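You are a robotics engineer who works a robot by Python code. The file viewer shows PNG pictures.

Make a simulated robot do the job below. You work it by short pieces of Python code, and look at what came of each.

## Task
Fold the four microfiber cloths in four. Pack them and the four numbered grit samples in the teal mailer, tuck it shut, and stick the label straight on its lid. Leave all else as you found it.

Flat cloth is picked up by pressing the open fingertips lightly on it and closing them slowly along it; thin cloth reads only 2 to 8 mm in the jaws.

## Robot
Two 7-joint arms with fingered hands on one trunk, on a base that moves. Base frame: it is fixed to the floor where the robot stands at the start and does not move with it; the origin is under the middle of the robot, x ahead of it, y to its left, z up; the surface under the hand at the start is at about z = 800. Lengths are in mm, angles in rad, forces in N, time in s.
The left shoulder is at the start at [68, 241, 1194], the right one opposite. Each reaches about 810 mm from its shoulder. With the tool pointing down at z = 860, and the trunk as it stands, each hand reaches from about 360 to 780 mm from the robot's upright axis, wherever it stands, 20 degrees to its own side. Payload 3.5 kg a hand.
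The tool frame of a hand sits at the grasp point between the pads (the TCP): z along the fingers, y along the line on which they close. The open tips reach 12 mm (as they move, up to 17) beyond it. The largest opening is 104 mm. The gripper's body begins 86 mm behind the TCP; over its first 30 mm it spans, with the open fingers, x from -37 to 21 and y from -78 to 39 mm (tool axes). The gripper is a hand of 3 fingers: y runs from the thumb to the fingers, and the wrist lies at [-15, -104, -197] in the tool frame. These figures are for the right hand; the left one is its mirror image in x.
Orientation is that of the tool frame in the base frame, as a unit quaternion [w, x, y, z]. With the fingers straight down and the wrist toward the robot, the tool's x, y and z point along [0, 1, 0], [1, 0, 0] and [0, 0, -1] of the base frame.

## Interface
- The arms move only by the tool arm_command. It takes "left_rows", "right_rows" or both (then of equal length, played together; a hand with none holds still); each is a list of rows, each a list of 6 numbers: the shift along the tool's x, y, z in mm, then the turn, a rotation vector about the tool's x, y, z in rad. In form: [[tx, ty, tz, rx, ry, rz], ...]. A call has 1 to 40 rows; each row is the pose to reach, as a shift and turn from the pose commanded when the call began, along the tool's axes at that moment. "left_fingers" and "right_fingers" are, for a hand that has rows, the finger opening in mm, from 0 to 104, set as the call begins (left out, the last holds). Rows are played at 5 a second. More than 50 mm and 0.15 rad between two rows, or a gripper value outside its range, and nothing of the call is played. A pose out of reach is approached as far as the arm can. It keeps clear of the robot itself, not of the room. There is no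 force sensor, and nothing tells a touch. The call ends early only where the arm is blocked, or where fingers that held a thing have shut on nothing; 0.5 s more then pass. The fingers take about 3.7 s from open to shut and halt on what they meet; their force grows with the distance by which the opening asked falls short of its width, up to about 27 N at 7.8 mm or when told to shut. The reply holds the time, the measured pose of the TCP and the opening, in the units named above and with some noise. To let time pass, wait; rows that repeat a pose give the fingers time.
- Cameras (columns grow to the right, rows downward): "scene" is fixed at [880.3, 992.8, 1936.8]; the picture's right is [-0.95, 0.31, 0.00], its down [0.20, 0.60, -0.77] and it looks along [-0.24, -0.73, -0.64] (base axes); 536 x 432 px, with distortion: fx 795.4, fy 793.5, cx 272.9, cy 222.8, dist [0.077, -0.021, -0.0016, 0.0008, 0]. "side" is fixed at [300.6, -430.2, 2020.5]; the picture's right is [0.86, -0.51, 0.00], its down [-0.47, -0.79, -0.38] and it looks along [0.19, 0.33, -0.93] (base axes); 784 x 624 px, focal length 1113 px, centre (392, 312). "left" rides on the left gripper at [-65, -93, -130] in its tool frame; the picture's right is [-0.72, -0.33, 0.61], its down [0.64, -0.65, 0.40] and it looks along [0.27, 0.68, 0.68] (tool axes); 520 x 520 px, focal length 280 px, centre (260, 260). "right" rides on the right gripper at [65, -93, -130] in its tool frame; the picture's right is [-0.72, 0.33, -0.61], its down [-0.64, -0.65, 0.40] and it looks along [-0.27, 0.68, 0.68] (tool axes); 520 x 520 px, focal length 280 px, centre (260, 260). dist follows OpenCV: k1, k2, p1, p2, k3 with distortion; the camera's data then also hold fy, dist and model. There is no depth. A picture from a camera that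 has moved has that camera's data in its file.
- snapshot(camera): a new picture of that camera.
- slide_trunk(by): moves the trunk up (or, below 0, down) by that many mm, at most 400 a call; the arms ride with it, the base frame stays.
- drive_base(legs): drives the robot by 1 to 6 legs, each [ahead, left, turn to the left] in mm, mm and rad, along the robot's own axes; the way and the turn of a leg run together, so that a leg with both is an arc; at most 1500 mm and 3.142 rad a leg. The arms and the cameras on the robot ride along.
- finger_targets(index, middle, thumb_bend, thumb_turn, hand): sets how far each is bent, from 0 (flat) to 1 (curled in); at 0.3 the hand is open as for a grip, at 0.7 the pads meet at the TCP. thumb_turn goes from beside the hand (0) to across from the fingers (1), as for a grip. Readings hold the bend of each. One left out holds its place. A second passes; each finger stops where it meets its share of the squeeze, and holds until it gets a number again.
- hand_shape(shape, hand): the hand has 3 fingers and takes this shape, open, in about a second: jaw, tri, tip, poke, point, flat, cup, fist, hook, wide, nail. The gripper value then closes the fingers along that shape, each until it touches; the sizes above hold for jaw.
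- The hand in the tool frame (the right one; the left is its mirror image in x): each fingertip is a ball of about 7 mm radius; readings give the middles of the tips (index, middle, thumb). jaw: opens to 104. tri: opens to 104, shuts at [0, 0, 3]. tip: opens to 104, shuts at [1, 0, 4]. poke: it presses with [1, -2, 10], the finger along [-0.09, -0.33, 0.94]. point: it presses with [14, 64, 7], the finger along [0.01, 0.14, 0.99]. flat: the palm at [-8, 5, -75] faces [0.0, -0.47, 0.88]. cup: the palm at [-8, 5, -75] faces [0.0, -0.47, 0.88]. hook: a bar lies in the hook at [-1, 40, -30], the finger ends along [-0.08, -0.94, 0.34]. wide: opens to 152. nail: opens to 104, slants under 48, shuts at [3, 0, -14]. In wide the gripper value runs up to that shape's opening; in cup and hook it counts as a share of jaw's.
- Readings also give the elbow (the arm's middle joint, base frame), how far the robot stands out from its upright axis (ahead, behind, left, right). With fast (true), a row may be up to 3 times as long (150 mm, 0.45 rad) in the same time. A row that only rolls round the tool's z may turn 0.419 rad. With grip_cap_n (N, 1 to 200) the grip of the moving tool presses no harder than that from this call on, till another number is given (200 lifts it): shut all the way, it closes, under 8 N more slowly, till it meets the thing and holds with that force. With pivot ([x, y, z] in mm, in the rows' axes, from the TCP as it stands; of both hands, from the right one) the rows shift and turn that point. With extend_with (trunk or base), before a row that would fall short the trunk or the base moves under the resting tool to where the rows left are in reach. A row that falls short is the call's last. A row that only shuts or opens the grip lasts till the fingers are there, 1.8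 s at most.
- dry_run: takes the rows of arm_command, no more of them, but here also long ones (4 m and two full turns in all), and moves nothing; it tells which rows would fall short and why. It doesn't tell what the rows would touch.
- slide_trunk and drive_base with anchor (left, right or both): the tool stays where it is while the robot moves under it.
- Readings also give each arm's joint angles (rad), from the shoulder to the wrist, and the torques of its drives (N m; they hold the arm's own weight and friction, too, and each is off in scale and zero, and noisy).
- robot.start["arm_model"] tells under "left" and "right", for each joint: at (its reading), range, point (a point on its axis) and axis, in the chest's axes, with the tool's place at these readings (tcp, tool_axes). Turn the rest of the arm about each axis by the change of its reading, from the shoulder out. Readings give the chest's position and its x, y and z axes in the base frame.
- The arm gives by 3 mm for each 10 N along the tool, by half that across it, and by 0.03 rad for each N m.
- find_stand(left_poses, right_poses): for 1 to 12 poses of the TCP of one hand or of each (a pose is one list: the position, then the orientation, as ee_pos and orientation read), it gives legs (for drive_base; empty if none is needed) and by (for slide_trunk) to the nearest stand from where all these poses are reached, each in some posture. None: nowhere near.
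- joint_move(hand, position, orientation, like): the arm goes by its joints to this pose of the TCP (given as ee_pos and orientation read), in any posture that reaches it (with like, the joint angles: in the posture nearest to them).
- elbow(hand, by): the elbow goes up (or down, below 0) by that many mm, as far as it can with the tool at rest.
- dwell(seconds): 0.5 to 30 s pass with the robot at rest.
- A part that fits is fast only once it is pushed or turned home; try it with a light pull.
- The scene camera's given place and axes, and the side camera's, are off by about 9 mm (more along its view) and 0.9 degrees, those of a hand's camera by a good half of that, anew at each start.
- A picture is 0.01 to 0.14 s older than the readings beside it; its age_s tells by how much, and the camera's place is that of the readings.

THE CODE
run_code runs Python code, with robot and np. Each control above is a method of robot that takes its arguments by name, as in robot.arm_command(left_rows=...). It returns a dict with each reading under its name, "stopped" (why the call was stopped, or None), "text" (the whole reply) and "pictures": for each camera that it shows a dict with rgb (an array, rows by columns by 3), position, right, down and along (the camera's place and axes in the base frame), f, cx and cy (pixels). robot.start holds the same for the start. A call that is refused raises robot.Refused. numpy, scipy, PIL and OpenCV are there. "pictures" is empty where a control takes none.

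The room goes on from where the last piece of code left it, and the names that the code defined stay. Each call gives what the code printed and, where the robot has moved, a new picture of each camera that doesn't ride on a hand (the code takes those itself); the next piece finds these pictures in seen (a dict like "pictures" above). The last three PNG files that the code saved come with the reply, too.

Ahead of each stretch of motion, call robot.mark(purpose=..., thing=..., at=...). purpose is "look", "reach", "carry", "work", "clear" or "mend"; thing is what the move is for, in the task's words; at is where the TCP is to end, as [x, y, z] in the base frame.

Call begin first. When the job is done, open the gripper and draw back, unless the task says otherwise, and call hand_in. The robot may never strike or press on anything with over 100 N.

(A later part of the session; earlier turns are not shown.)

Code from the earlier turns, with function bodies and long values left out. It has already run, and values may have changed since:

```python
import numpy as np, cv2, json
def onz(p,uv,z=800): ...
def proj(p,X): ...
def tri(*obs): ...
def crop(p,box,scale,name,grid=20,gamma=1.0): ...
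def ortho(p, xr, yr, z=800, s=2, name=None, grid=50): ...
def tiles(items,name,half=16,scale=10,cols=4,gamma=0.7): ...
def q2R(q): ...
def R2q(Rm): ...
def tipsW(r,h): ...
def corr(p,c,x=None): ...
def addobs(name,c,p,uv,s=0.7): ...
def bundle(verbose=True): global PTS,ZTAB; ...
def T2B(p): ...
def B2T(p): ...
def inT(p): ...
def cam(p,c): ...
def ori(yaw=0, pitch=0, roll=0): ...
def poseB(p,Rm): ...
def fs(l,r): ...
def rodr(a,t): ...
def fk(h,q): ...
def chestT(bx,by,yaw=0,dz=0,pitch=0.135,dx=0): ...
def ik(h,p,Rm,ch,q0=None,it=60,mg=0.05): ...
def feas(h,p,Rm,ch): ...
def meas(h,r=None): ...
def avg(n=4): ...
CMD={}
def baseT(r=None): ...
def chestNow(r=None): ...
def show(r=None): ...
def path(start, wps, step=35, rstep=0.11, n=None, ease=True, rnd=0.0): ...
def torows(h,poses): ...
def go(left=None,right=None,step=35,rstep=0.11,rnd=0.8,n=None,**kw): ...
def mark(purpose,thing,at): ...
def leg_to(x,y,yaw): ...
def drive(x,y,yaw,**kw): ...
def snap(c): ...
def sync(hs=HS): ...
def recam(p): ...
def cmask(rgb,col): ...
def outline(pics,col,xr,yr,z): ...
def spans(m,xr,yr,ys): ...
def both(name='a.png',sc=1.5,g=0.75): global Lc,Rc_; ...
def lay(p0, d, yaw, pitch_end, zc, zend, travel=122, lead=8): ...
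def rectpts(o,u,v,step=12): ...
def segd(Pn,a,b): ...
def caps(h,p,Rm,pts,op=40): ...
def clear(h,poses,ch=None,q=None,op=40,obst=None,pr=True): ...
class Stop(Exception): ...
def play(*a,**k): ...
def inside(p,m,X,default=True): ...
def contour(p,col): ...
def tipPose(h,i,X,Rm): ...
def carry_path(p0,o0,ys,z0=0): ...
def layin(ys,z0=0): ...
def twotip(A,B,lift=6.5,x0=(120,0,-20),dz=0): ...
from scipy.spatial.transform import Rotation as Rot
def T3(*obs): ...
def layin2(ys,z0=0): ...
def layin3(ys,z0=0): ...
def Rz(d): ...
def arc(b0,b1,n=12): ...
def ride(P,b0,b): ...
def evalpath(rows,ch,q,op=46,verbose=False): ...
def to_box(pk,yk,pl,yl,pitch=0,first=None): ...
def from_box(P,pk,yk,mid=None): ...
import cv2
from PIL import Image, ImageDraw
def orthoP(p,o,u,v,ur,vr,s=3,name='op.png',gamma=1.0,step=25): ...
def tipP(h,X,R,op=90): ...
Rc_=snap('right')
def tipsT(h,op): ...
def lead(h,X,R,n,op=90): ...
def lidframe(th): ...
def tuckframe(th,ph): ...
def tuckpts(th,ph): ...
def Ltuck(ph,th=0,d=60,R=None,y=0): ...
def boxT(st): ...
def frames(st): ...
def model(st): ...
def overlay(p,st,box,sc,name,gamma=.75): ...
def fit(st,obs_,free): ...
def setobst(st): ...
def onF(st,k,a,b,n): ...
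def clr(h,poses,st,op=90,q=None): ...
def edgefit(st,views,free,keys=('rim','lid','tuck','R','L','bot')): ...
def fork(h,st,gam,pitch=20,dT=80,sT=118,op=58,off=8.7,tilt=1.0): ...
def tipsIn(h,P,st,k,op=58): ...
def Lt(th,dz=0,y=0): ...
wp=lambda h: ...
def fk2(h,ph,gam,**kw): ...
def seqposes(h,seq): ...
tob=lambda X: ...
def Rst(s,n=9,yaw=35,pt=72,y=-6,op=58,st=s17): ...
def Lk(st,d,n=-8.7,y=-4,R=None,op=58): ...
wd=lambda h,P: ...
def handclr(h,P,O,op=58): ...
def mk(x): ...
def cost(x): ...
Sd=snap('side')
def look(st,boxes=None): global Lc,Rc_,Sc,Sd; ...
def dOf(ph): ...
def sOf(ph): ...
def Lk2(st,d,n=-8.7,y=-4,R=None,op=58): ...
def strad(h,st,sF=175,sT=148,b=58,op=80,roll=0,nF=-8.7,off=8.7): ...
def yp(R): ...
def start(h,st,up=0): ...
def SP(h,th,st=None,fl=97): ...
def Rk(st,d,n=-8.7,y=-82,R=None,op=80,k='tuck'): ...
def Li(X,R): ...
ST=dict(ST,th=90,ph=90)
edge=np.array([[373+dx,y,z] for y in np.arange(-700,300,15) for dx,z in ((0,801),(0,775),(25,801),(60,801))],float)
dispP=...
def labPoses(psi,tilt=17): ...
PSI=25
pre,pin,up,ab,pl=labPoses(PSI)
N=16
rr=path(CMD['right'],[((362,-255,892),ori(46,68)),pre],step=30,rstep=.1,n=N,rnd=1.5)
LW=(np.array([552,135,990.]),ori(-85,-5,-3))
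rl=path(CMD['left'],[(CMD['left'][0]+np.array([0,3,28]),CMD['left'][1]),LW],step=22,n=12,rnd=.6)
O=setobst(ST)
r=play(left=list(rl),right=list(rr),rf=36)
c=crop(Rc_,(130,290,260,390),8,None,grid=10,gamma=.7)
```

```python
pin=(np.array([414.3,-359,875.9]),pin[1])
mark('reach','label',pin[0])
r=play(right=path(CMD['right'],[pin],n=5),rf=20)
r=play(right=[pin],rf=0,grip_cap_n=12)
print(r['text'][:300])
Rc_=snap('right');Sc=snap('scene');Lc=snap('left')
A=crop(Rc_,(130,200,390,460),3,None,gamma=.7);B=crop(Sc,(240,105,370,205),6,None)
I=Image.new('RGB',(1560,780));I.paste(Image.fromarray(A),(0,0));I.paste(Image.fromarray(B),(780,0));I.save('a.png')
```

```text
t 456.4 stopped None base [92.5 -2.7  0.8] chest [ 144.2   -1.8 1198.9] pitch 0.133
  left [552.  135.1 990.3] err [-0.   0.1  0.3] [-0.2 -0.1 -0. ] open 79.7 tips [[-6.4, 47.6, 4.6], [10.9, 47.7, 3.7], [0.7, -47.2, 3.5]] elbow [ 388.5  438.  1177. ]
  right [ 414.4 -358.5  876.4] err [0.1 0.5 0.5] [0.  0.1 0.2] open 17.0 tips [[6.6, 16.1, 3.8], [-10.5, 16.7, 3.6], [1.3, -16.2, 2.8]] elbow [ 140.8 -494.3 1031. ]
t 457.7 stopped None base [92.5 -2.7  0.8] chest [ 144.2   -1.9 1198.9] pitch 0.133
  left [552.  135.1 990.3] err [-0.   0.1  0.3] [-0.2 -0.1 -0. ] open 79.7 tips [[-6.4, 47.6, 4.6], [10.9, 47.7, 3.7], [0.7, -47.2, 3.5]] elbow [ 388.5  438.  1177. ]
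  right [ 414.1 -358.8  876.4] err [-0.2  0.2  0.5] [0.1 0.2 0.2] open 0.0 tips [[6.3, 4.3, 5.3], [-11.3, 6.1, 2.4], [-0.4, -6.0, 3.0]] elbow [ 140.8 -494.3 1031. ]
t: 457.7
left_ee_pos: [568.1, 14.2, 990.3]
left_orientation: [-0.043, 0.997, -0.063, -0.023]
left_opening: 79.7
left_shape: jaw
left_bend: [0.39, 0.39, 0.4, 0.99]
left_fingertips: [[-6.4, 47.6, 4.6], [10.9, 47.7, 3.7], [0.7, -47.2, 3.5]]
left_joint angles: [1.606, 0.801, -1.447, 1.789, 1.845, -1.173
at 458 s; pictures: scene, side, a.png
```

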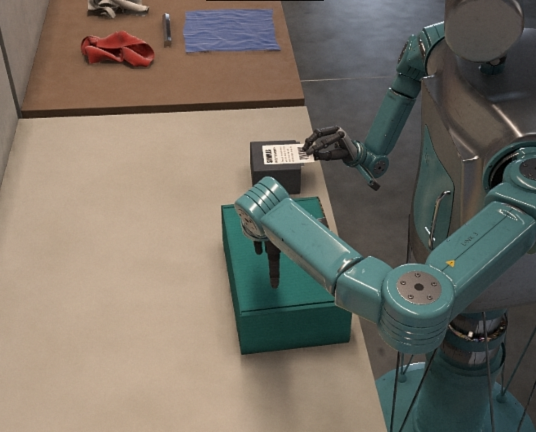

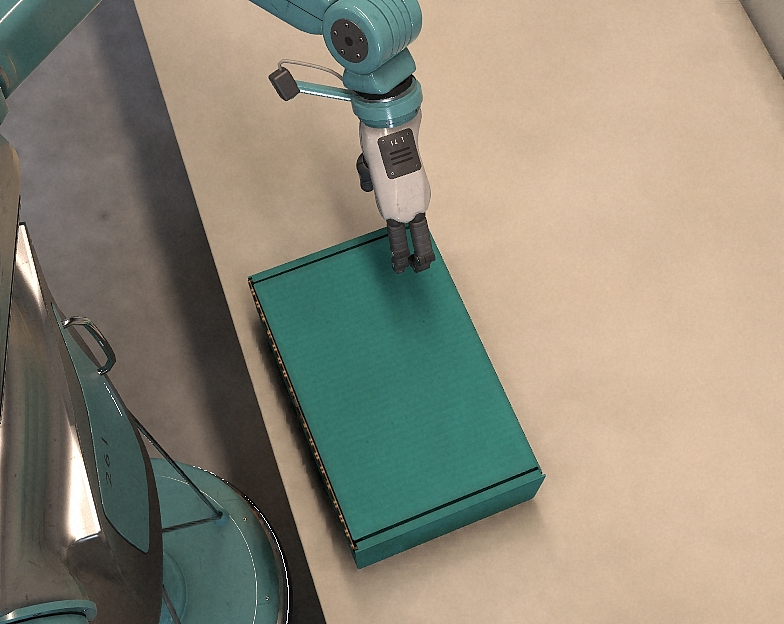

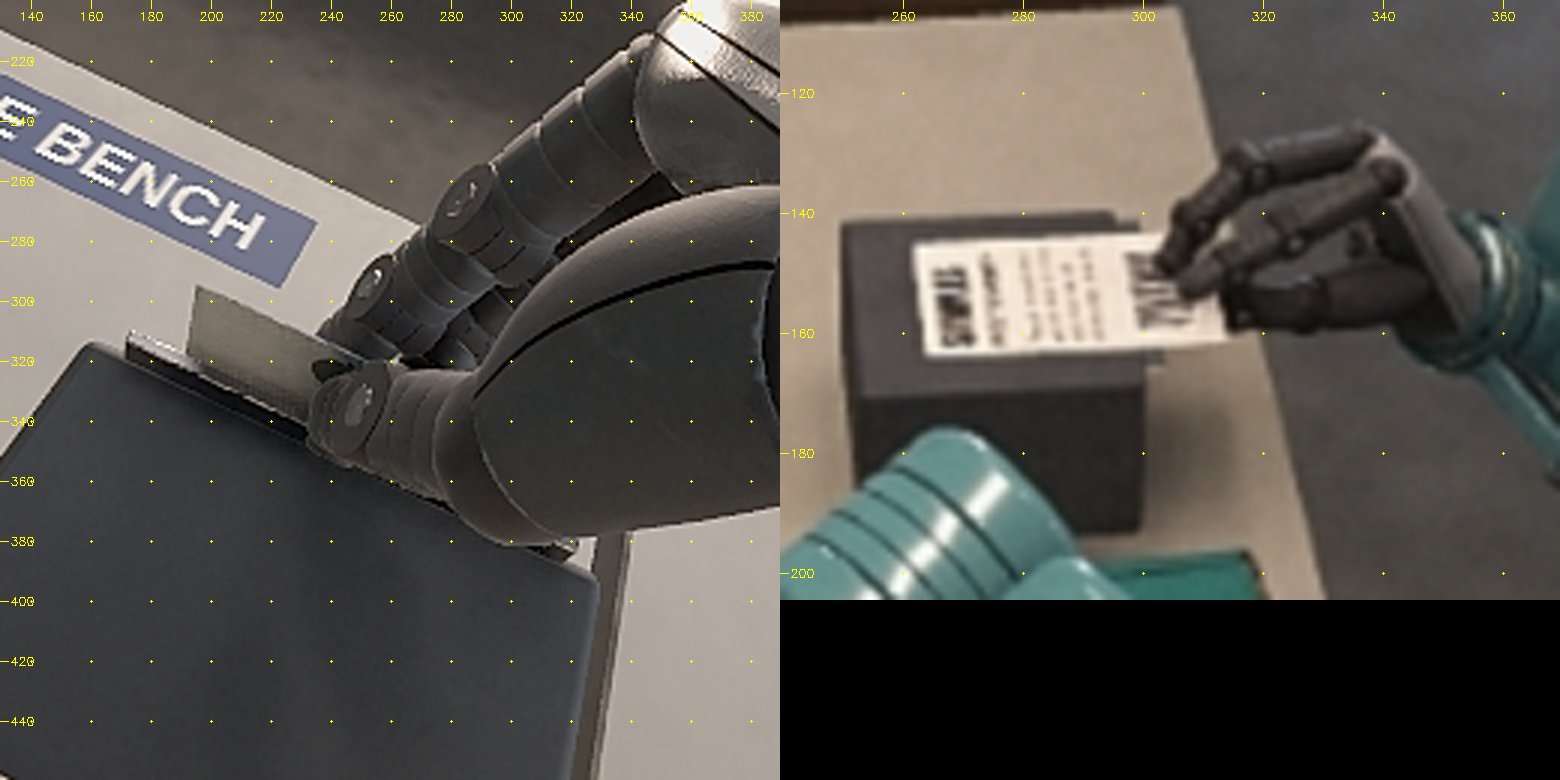

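```python
P1=(pin[0]+np.array([-16,0,16.]),pin[1])
mark('carry','label',P1[0])
r=play(right=[(pin[0]+np.array(d,float),pin[1]) for d in ((-1.5,0,1),(-4,0,3),(-8,0,7),(-13,0,12),(-16,0,16))])
def lablook(b1=(130,200,390,460),b2=(240,105,370,205),b3=(200,0,400,200)):
    global Rc_,Sc,Lc,Sd
    Rc_=snap('right');Sc=snap('scene');Lc=snap('left');Sd=snap('side')
    A=crop(Rc_,b1,600/(b1[2]-b1[0]),None,gamma=.7);B=crop(Sc,b2,600/(b2[2]-b2[0]),None);C=crop(Lc,b3,600/(b3[2]-b3[0]),None)
    I=Image.new('RGB',(1800,max(x.shape[0] for x in (A,B,C))))
    for i,x in enumerate((A,B,C)): I.paste(Image.fromarray(x),(600*i,0))
    I.save('a.png')
lablook()
```

```text
t 459.2 stopped None base [92.5 -2.7  0.8] chest [ 144.3   -1.8 1198.9] pitch 0.133
  left [552.  135.1 990.2] err [-0.   0.1  0.2] [-0.2 -0.1 -0. ] open 79.7 tips [[-6.4, 47.6, 4.6], [10.9, 47.7, 3.7], [0.7, -47.2, 3.5]] elbow [ 388.5  438.  1177. ]
  right [ 398.6 -359.2  892.2] err [ 0.3 -0.2  0.3] [-0.   0.1  0.1] open 0.0 tips [[7.1, 4.1, 4.2], [-11.3, 6.1, 2.4], [-0.4, -6.0, 3.0]] elbow [ 135.8 -504.6 1049. ]
at 459 s; pictures: scene, side, a.png
```

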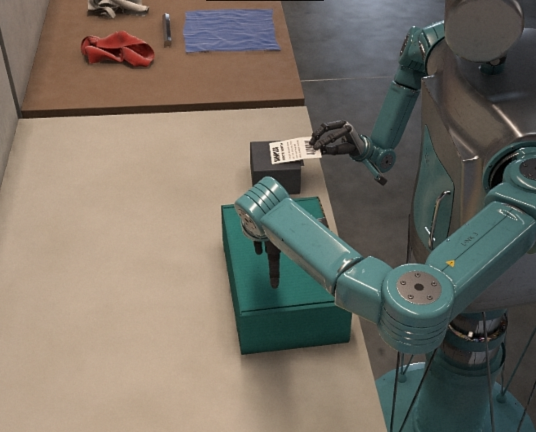

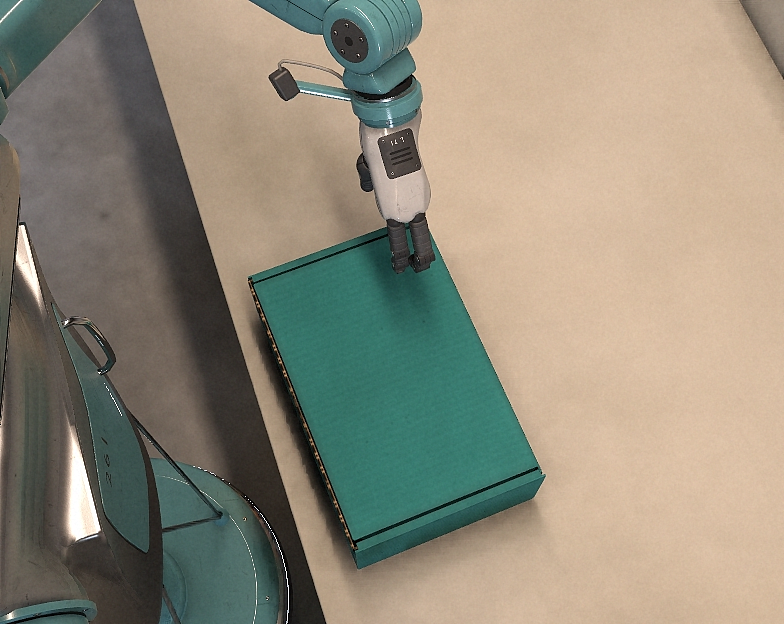

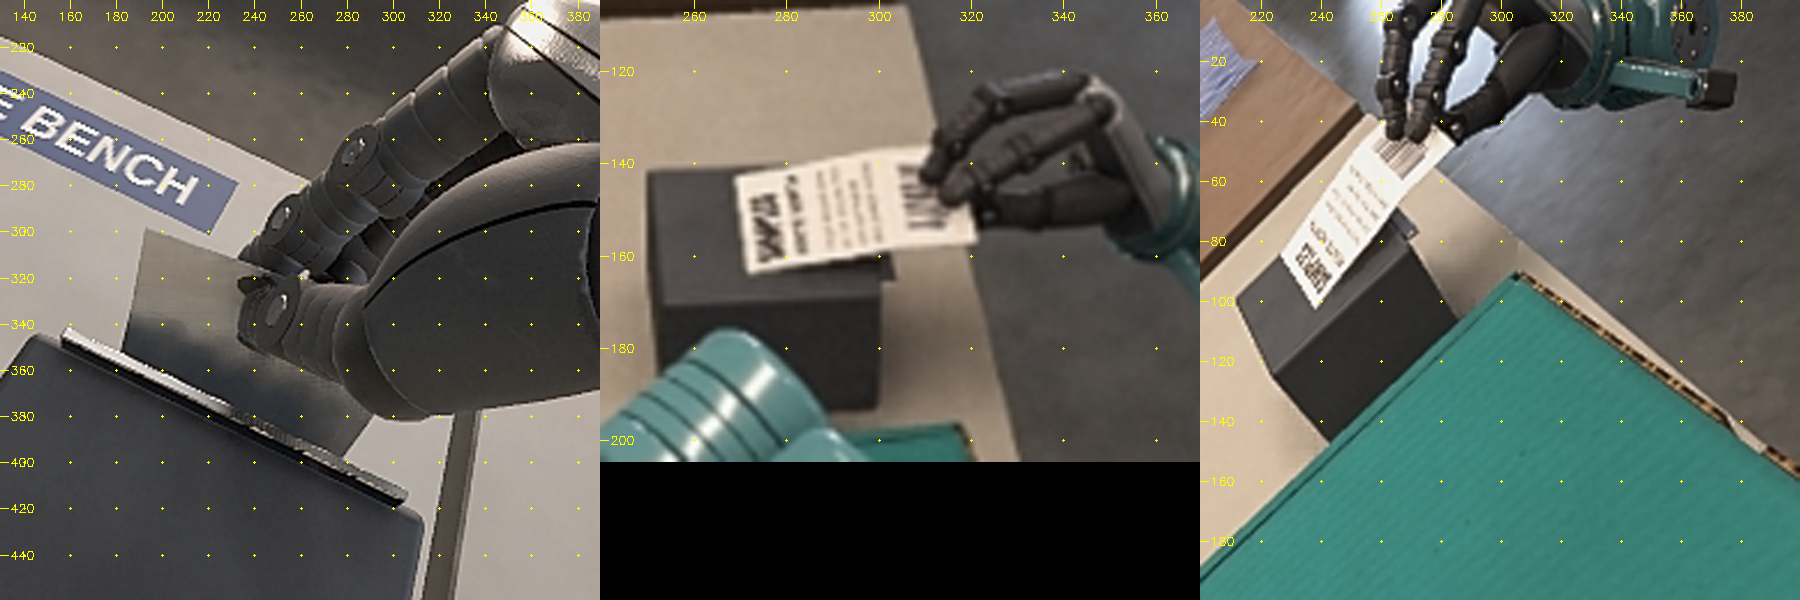

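```python
Rq=Rot.from_euler('z',2,degrees=True).as_matrix()@pin[1]
wp=[(np.array([397,-359,925.]),pin[1]),(np.array([410,-325,965.]),Rq),(np.array([432,-245,985.]),Rq)]
rr=path(CMD['right'],wp,step=20,rnd=.9)
print([round(wd('right',p)) for p in rr])
r=play(right=list(rr),dry=True);assert 'every row' in r['text']
mark('carry','label',rr[-1][0])
r=play(right=list(rr))
lablook((110,200,390,480),(220,100,370,250),(200,0,460,260))
```

```text
[455, 439, 423, 408, 394, 381, 371, 361, 352, 346, 344]
dry: every row is in reach
right fingertips at the last pose, as now bent (base frame): [[372.0, -323.0, 989.0], [375.0, -341.0, 991.0], [373.0, -330.0, 979.0]]
t 461.7 stopped None base [92.5 -2.7  0.8] chest [ 144.4   -1.8 1197.8] pitch 0.134
  left [551.9 135.1 990.5] err [-0.1  0.1  0.5] [-0.2 -0.1 -0. ] open 79.7 tips [[-6.4, 47.6, 4.6], [10.9, 47.7, 3.7], [0.7, -47.2, 3.5]] elbow [ 389.4  438.2 1177. ]
  right [ 432.1 -244.7  985.1] err [0.1 0.3 0.1] [-0.1  0.  -0.1] open 0.0 tips [[7.2, 3.6, 4.4], [-11.3, 6.1, 2.4], [-0.4, -6.0, 3.0]] elbow [ 151.2 -518.7 1072. ]
at 462 s; pictures: scene, side, a.png
```

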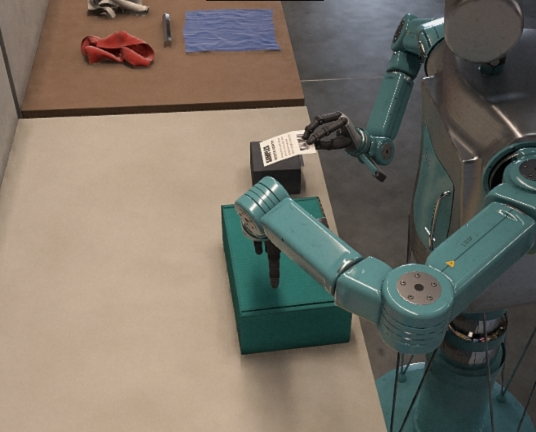

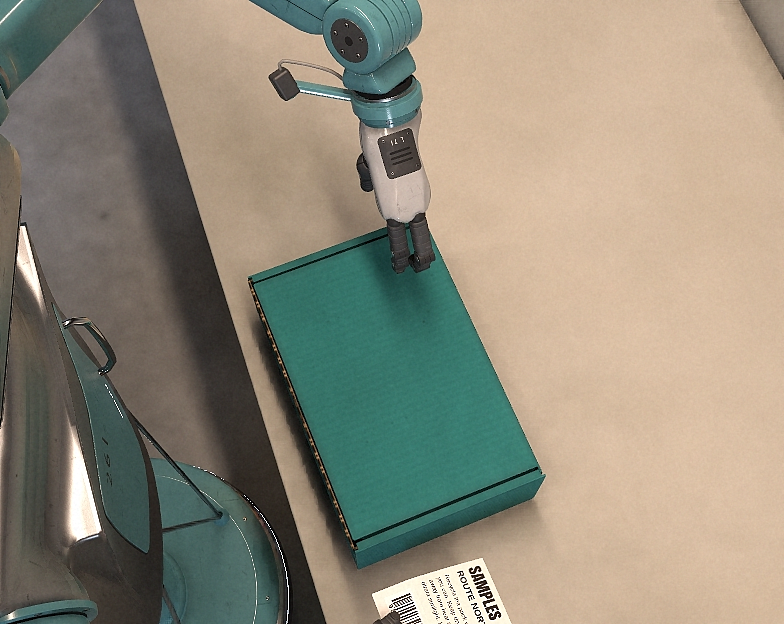

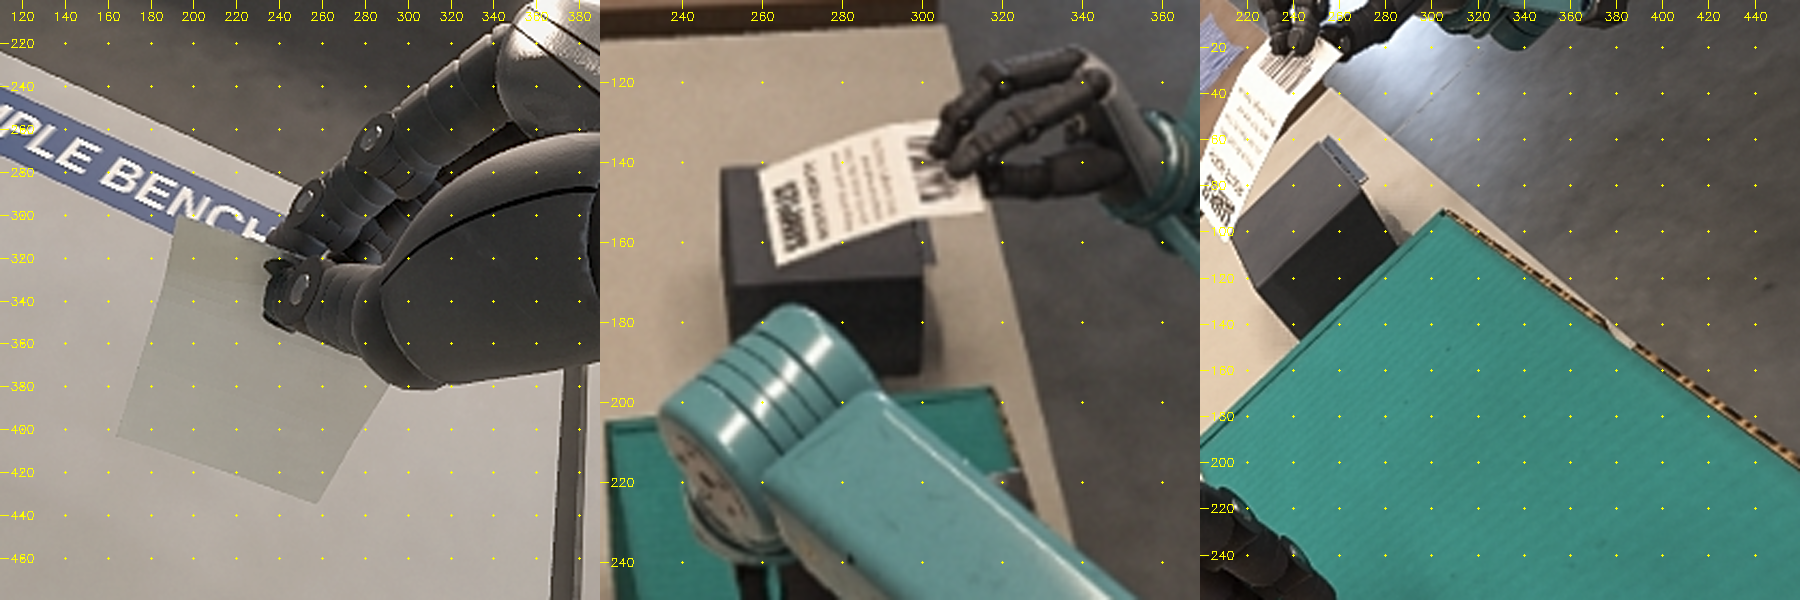

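```python
A=crop(Rc_,(150,285,300,445),5,None,grid=10,gamma=.8);B=crop(Sc,(250,120,325,175),10,None,grid=10);C=crop(Sd,(360,545,520,624),4.6,None,grid=10)
I=Image.new('RGB',(1500,920));I.paste(Image.fromarray(A),(0,0));I.paste(Image.fromarray(B),(750,0));I.paste(Image.fromarray(C),(750,552));I.save('a.png')
```

```text
at 462 s; pictures: a.png
```

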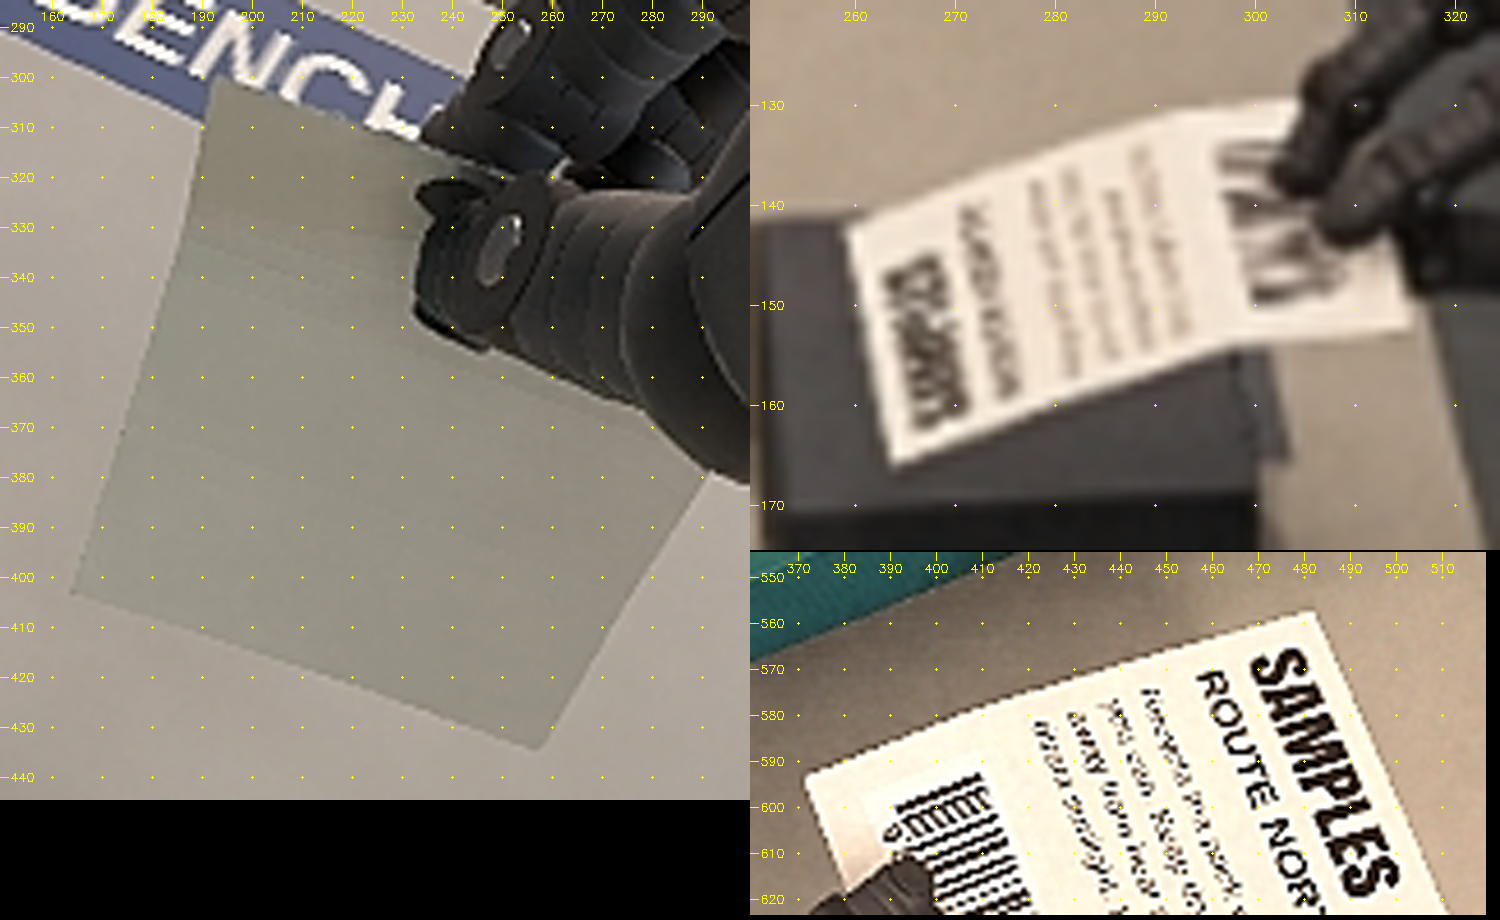

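```python
FL,e1=tri((Rc_,(192,299.8)),(Sc,(315.7,152.2)),(Sd,(371.2,593.2)))
BL,e2=tri((Rc_,(163.5,403.3)),(Sc,(263.7,166.3)),(Sd,(482,557.2)))
BR,e3=tri((Rc_,(257.8,434.8)),(Sc,(259,141.8)))
BL2,e4=tri((Rc_,(163.5,403.3)),(Sc,(263.7,166.3)))
KL,e5=tri((Rc_,(186.3,333)),(Sc,(298,154)),(Sd,(409,578.5)))
print(FL,e1,BL,e2,BL2,e4,BR,e3,KL,e5)
v=BL2-BR;print('far edge',v,np.linalg.norm(v),'yaw',np.degrees(np.arctan2(-v[0],v[1])),'roll',np.degrees(np.arcsin(v[2]/np.linalg.norm(v))))
print(np.linalg.norm(FL-KL),np.linalg.norm(KL-BL)); print(meas('right')[0])
```

```text
[ 422.3 -209.3  981. ] [0.6, 0.5, 0.4] [ 531.8 -207.   953.4] [0.5, 0.5, 0.6] [ 532.4 -206.5  953.8] [0.1, 0.1] [ 536.3 -283.3  963.6] [0.8, 0.8] [ 459.4 -208.1  979.4] [0.3, 0.8, 0.9]
far edge [-3.8 76.8 -9.8] 77.56187311145293 yaw 2.8676922570697356 roll -7.2719240678275066
37.12222055325655 76.9851602049948
[ 432.1 -244.7  985.1]
at 462 s; pictures: none, as the robot has not moved
```

```python
Pm=meas('right'); Pc=CMD['right']
Yb=frames(ST)['lid'][2]; vu=v/np.linalg.norm(v)
ax=np.cross(vu,Yb); A1=Rot.from_rotvec(ax/np.linalg.norm(ax)*np.arcsin(np.linalg.norm(ax))).as_matrix()
A=Rot.from_rotvec(Yb*np.radians(16)).as_matrix()@A1
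far=(BL+BL-v)/2
Rpl=A@Pc[1]; off=A@(far-Pm[0]); print(off)
ZL=909.0
tgt=onF(ST,'lid',41.3,0,0); tgt[2]=ZL
PA=(tgt+np.array([0,0,14.])-off,Rpl); print(np.round(PA[0],1),np.round(Rpl,2))
rr=path(CMD['right'],[((PA[0][0]-12,-110,PA[0][2]+12),Rot.from_rotvec(Rot.from_matrix(A).as_rotvec()*.55).as_matrix()@Pc[1]),PA],step=26,rnd=1.2)
PE=(onF(ST,'lid',141,-1,0)*[1,1,0]+[0,0,ZL+31],Rpl)
O=setobst(ST);O['edge']=edge;O['disp']=dispP
print(clear('right',rr,op=0,obst=O,pr=False)[0]); print(clear('right',[PE],op=0,obst=O,pr=False)[0])
r=play(right=list(rr)+path(PA,[PE],n=3),dry=True);assert 'every row' in r['text']
mark('carry','label',PA[0])
r=play(right=list(rr))
Rc_=snap('right');Sc=snap('scene');Lc=snap('left');Sd=snap('side')
A_=crop(Rc_,(110,260,330,480),3,None,grid=10,gamma=.8);B_=crop(Lc,(240,60,460,280),3,None,grid=10);C_=crop(Sd,(300,290,490,480),3.45,None,grid=10)
I=Image.new('RGB',(1980,660))
for i,x in enumerate((A_,B_,C_)): I.paste(Image.fromarray(x),(660*i,0))
I.save('a.png')
```

```text
[ 90.    3.6 -54.3]
[486.    9.6 977.3] [[-0.4  0.3  0.9]
 [ 0.9 -0.1  0.5]
 [ 0.2  0.9 -0.2]]
{'walls': (34, 'thumb2', 10), 'disp': (86, 'wrist', 1), 'lid': (33, 'thumb2', 10), 'tuck': (33, 'thumb2', 11), 'R': (43, 'thumb2', 5), 'L': (141, 'cam', 11), 'edge': (83, 'wrist', 4)}
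{'walls': (0, 'thumb2', 0), 'disp': (198, 'fore', 0), 'lid': (-2, 'thumb2', 0), 'tuck': (-1, 'thumb2', 0), 'R': (78, 'wrist', 0), 'L': (139, 'thumb', 0), 'edge': (62, 'wrist', 0)}
dry: every row is in reach
right fingertips at the last pose, as now bent (base frame): [[469.0, -88.0, 944.0], [473.0, -106.0, 943.0], [468.0, -94.0, 934.0]]
t 464.6 stopped None base [92.5 -2.7  0.8] chest [ 144.4   -1.7 1198.5] pitch 0.134
  left [552.  135.1 990.3] err [-0.   0.1  0.3] [-0.2 -0.1 -0. ] open 79.7 tips [[-6.4, 47.6, 4.6], [10.9, 47.7, 3.7], [0.7, -47.2, 3.5]] elbow [ 389.4  438.2 1177. ]
  right [485.5  10.6 977.9] err [-0.4  1.   0.6] [ 0.2 -0.1 -0.2] open 0.0 tips [[7.2, 4.0, 4.2], [-11.3, 6.1, 2.4], [-0.4, -6.0, 3.0]] elbow [ 151.5 -323.1  904. ]
at 465 s; pictures: scene, side, a.png
```

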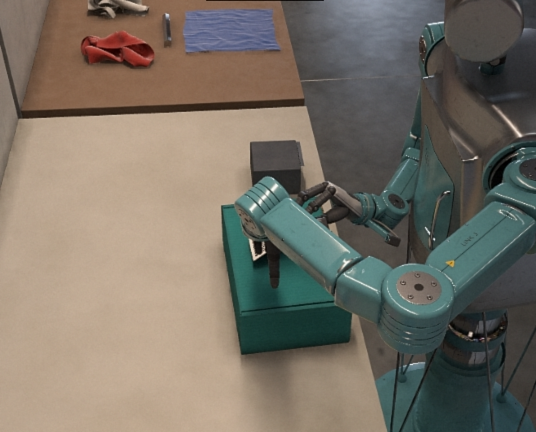

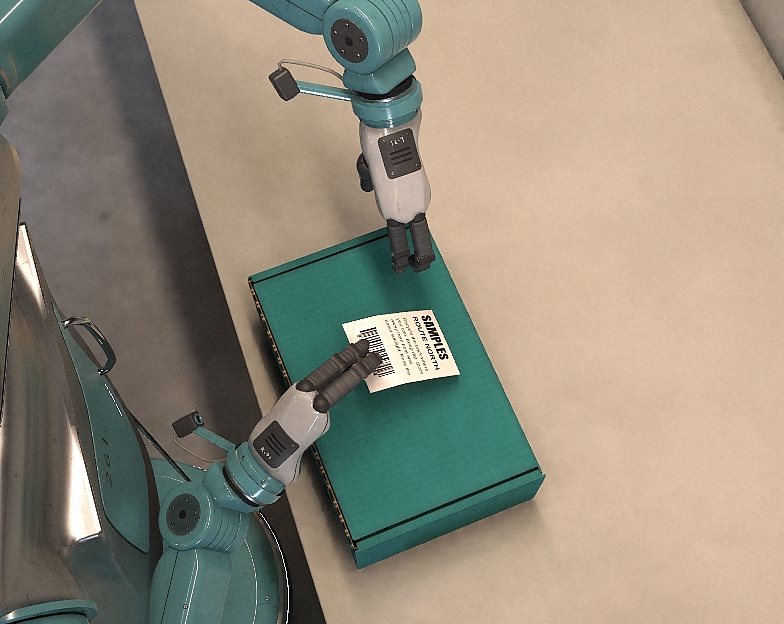

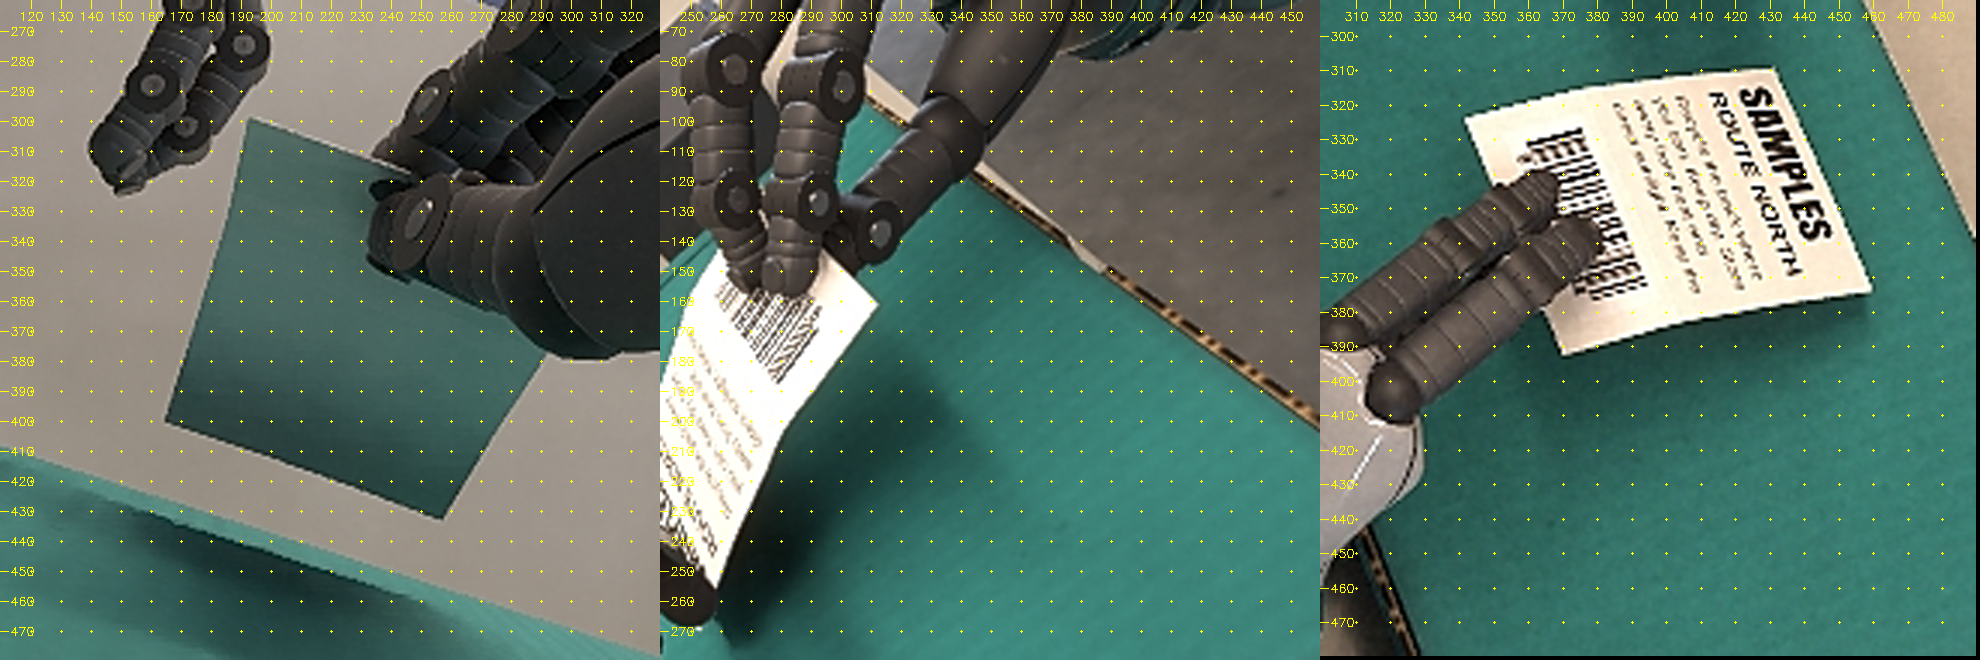

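```python
BL,e1=tri((Rc_,(164.5,400.3)),(Sd,(431.3,309)));BR,e2=tri((Rc_,(257.3,433)),(Sd,(460,374)));FL,e3=tri((Rc_,(192,298.5)),(Sd,(341.2,323.7)),(Lc,(312.5,160.5)))
v=BL-BR;print(BL,BR,FL,e1,e2,e3,np.linalg.norm(v),'yaw',np.degrees(np.arctan2(-v[0],v[1])),'roll',np.degrees(np.arcsin(v[2]/np.linalg.norm(v))))
from scipy.ndimage import map_coordinates
def edgefit(p,P0,P1,z,w=5,ch=lambda c:c.mean(-1),mode='grad',sgn=1,n=25):
    P0,P1=np.array(P0,float),np.array(P1,float);t=(P1-P0)/np.linalg.norm(P1-P0);nn=np.array([-t[1],t[0]]);g=ch(p['rgb'].astype(float));out=[]
    ds=np.arange(-w,w+.01,.1)
    for a in np.linspace(0,1,n):
        c=P0+a*(P1-P0);Q=np.column_stack([c[0]+ds*nn[0],c[1]+ds*nn[1],np.full(len(ds),z)]);uv=np.array(proj(p,Q))
        s=map_coordinates(g,[uv[:,1],uv[:,0]],order=3)
        k=np.argmax(sgn*np.gradient(s)) if mode=='grad' else np.argmin(s)
        out.append(c+ds[k]*nn)
    out=np.array(out);m=out.mean(0);u,s_,vt=np.linalg.svd(out-m);d=vt[0]*np.sign(vt[0]@t)
    return round(float(np.degrees(np.arctan2(d[1],d[0]))),2),np.round(m,1),round(float(s_[1]/np.sqrt(n)),2)
Lf=lambda s,y: onF(ST,'lid',s,y,0)[:2]
red=lambda c:c[...,0]
print('back edge',edgefit(Sd,Lf(0,-130),Lf(0,70),908,ch=red,sgn=-1))
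print('right slot',edgefit(Sd,Lf(185,-149),Lf(15,-149),906,mode='min'))
print('left slot',edgefit(Sd,Lf(190,149),Lf(60,149),906,mode='min'))
print('label far',edgefit(Sd,BR[:2]+.1*v[:2],BL[:2]-.1*v[:2],(BL[2]+BR[2])/2,ch=red,sgn=1,w=3))
```

```text
[574.8  54.3 926. ] [578.9 -22.3 924. ] [475.9  47.1 981.1] [0.4, 0.4] [0.4, 0.4] [0.3, 0.4, 0.3] 76.66630182280663 yaw 3.119019482057727 roll 1.484917514360005
back edge (93.48, array([616.8, -14.2]), 0.11)
right slot (3.22, array([ 527.3, -140.1]), 0.64)
left slot (3.5, array([482.5, 156.2]), 0.27)
label far (93.11, array([577.,  16.]), 0.13)
at 465 s; pictures: none, as the robot has not moved
```

```python
ST['yaw']=3.5
F=frames(ST)['lid'];Yb=F[2];Xb=-F[1]
Pm=meas('right');Pc=CMD['right'];eR=Pm[0]-Pc[0]
far=(BL+BR)/2; A0=Rot.from_euler('z',0.35,degrees=True).as_matrix()@Rot.from_rotvec(Xb*np.radians(-1.3)).as_matrix()
lat=(A0@(far-Pm[0]))@Yb; print(lat,(far-Pm[0])@Xb)
tg=np.array([576.5,12.5,ZL])
def RP(h,reach,tilt): return (tg-reach*Xb-lat*Yb+np.array([0,0,h])-eR,Rot.from_rotvec(Yb*np.radians(tilt-16)).as_matrix()@A0@Pc[1])
rr=[RP(65,91.6,16),RP(58,91.6,16),RP(52,92.5,16.5),RP(46,96.5,19),RP(40,99.5,22),RP(34,101,26),RP(29,101.3,29),RP(27.5,101.3,30)]
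O=setobst(ST);print(clear('right',rr,op=0,obst=O,pr=False)[0],clear('right',rr[-1:],op=14,obst=O,pr=False)[0])
RLp=ori(-86.5,0,0)
rl=path(CMD['left'],[((556,88,968),RLp)],n=8)
r=play(left=list(rl),right=list(rr),dry=True);assert 'every row' in r['text']
mark('carry','label',rr[-1][0])
r=play(left=list(rl),right=list(rr),lf=42)
def lab3(b1=(110,260,330,480),b2=(200,110,420,330),b3=(300,290,490,480)):
    global Rc_,Sc,Lc,Sd
    Rc_=snap('right');Sc=snap('scene');Lc=snap('left');Sd=snap('side')
    I=Image.new('RGB',(1980,660))
    for i,(p,b) in enumerate(((Rc_,b1),(Lc,b2),(Sd,b3))): I.paste(Image.fromarray(crop(p,b,660/(b[2]-b[0]),None,grid=20,gamma=.85)),(660*i,0))
    I.save('a.png')
lab3()
```

```text
-0.7927179456845453 91.48366599841417
{'walls': (11, 'thumb2', 7), 'disp': (156, 'fore', 1), 'lid': (8, 'thumb2', 7), 'tuck': (9, 'thumb2', 7), 'R': (72, 'wrist', 2), 'L': (137, 'fing', 7)} {'walls': (7, 'thumb2', 0), 'disp': (185, 'fore', 0), 'lid': (3, 'thumb2', 0), 'tuck': (4, 'thumb2', 0), 'R': (83, 'wrist', 0), 'L': (137, 'thumb', 0)}
dry: every row is in reach
left fingertips at the last pose, as now bent (base frame): [[549.0, -78.0, 964.0], [565.0, -81.0, 964.0], [569.0, 14.0, 965.0]]
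right fingertips at the last pose, as now bent (base frame): [[470.0, -88.0, 940.0], [473.0, -106.0, 937.0], [466.0, -93.0, 930.0]]
t 466.7 stopped None base [92.5 -2.7  0.8] chest [ 144.5   -1.8 1197.8] pitch 0.134
  left [556.1  88.3 968.7] err [0.1 0.3 0.7] [-0.4  0.1 -0.2] open 40.6 tips [[-5.6, 28.3, 4.3], [10.7, 28.3, 4.6], [-0.1, -28.5, 3.7]] elbow [ 401.3  421.4 1162. ]
  right [475.5   6.8 936.1] err [-0.3  0.7  0.2] [0.  0.1 0. ] open 0.0 tips [[7.2, 4.0, 4.2], [-11.3, 6.1, 2.4], [-0.4, -6.0, 3.0]] elbow [ 117.1 -320.4  907. ]
at 467 s; pictures: scene, side, a.png
```

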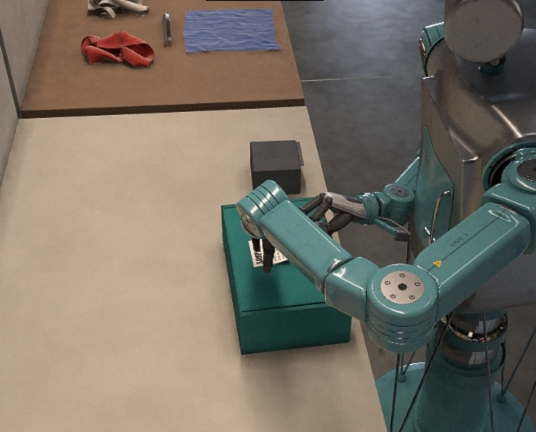

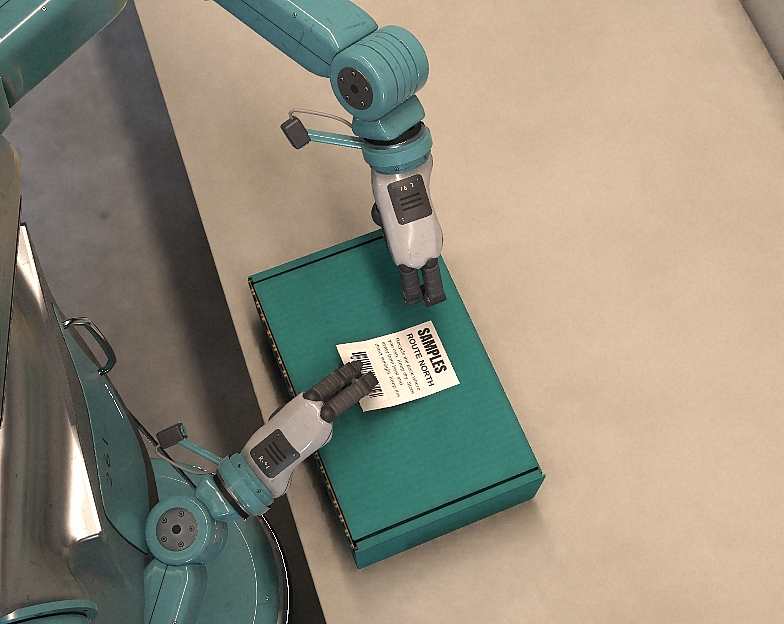

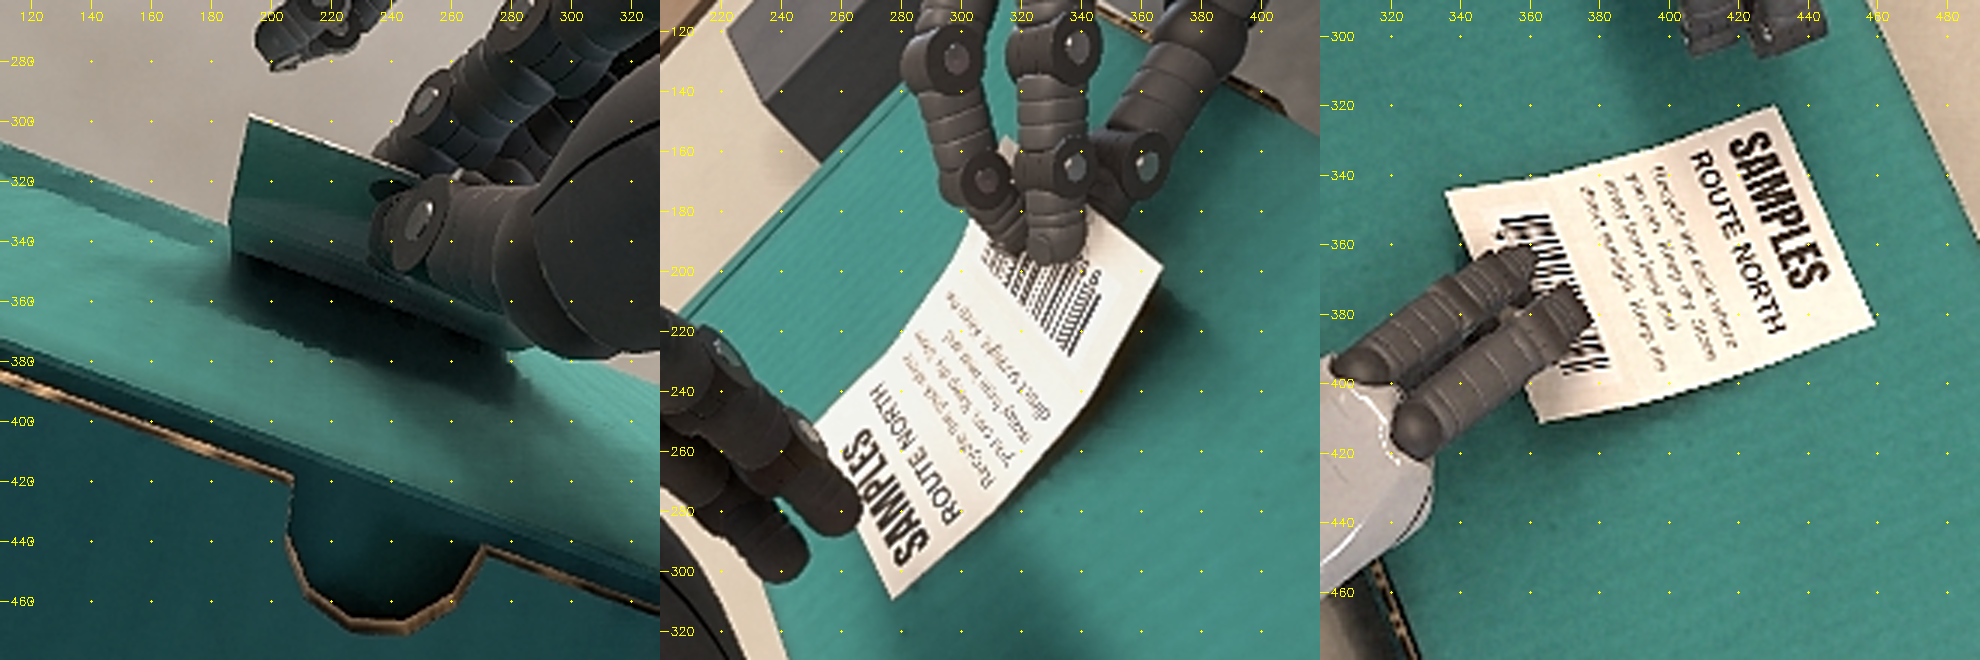

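```python
BL=onz(Sd,(430,319.7),909);BR=onz(Sd,(459.2,383),909);v=BL-BR;print(BL,BR,tri((Sd,(430,319.7)),(Lc,(277,309.3))))
print('label far',edgefit(Sd,BR[:2]+.1*v[:2],BL[:2]-.1*v[:2],909,ch=red,sgn=1,w=3))
print('back edge',edgefit(Sd,Lf(0,-130),Lf(0,50),908,ch=red,sgn=-1))
print(tri((Rc_,(192.5,298)),(Sd,(335.5,344.3)),(Lc,(367,198))))
```

```text
[572.3  49.9 909. ] [577.5 -26.3 909. ] (array([573. ,  50.6, 907.6]), [0.4, 0.4])
label far (93.41, array([575.4,  11.9]), 0.13)
back edge (93.49, array([617.4, -24.7]), 0.11)
(array([466.8,  43.3, 940.3]), [0.2, 0.2, 0.2])
at 467 s; pictures: none, as the robot has not moved
```

```python
FE=np.array([575.4,11.9,0.])
def LP(d,z): return (FE-d*Xb+np.array([0,0,z]),RLp)
rl=path(CMD['left'],[LP(21,936),LP(21,921)],step=24,n=7,rnd=.5)+[LP(21,918),LP(21,916.8)]
mark('work','label',rl[-1][0])
r=play(left=rl)
print('left err',meas('left')[0]-CMD['left'][0])
lab3(b2=(200,110,420,400))
```

```text
t 468.7 stopped None base [92.5 -2.7  0.8] chest [ 144.5   -1.8 1197.2] pitch 0.135
  left [553.9  10.9 919.3] err [-0.5  0.3  2.5] [-0.2 -0.  -0.2] open 40.8 tips [[-5.6, 28.3, 4.3], [10.7, 28.3, 4.6], [-0.1, -28.5, 3.7]] elbow [ 432.6  362.7 1138. ]
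  right [475.5   6.9 936. ] err [-0.3  0.8  0.1] [0.  0.1 0. ] open 0.0 tips [[7.2, 4.0, 4.2], [-11.3, 6.1, 2.4], [-0.4, -6.0, 3.0]] elbow [ 116.9 -319.4  906. ]
left err [-0.5  0.3  2.5]
at 469 s; pictures: scene, side, a.png
```

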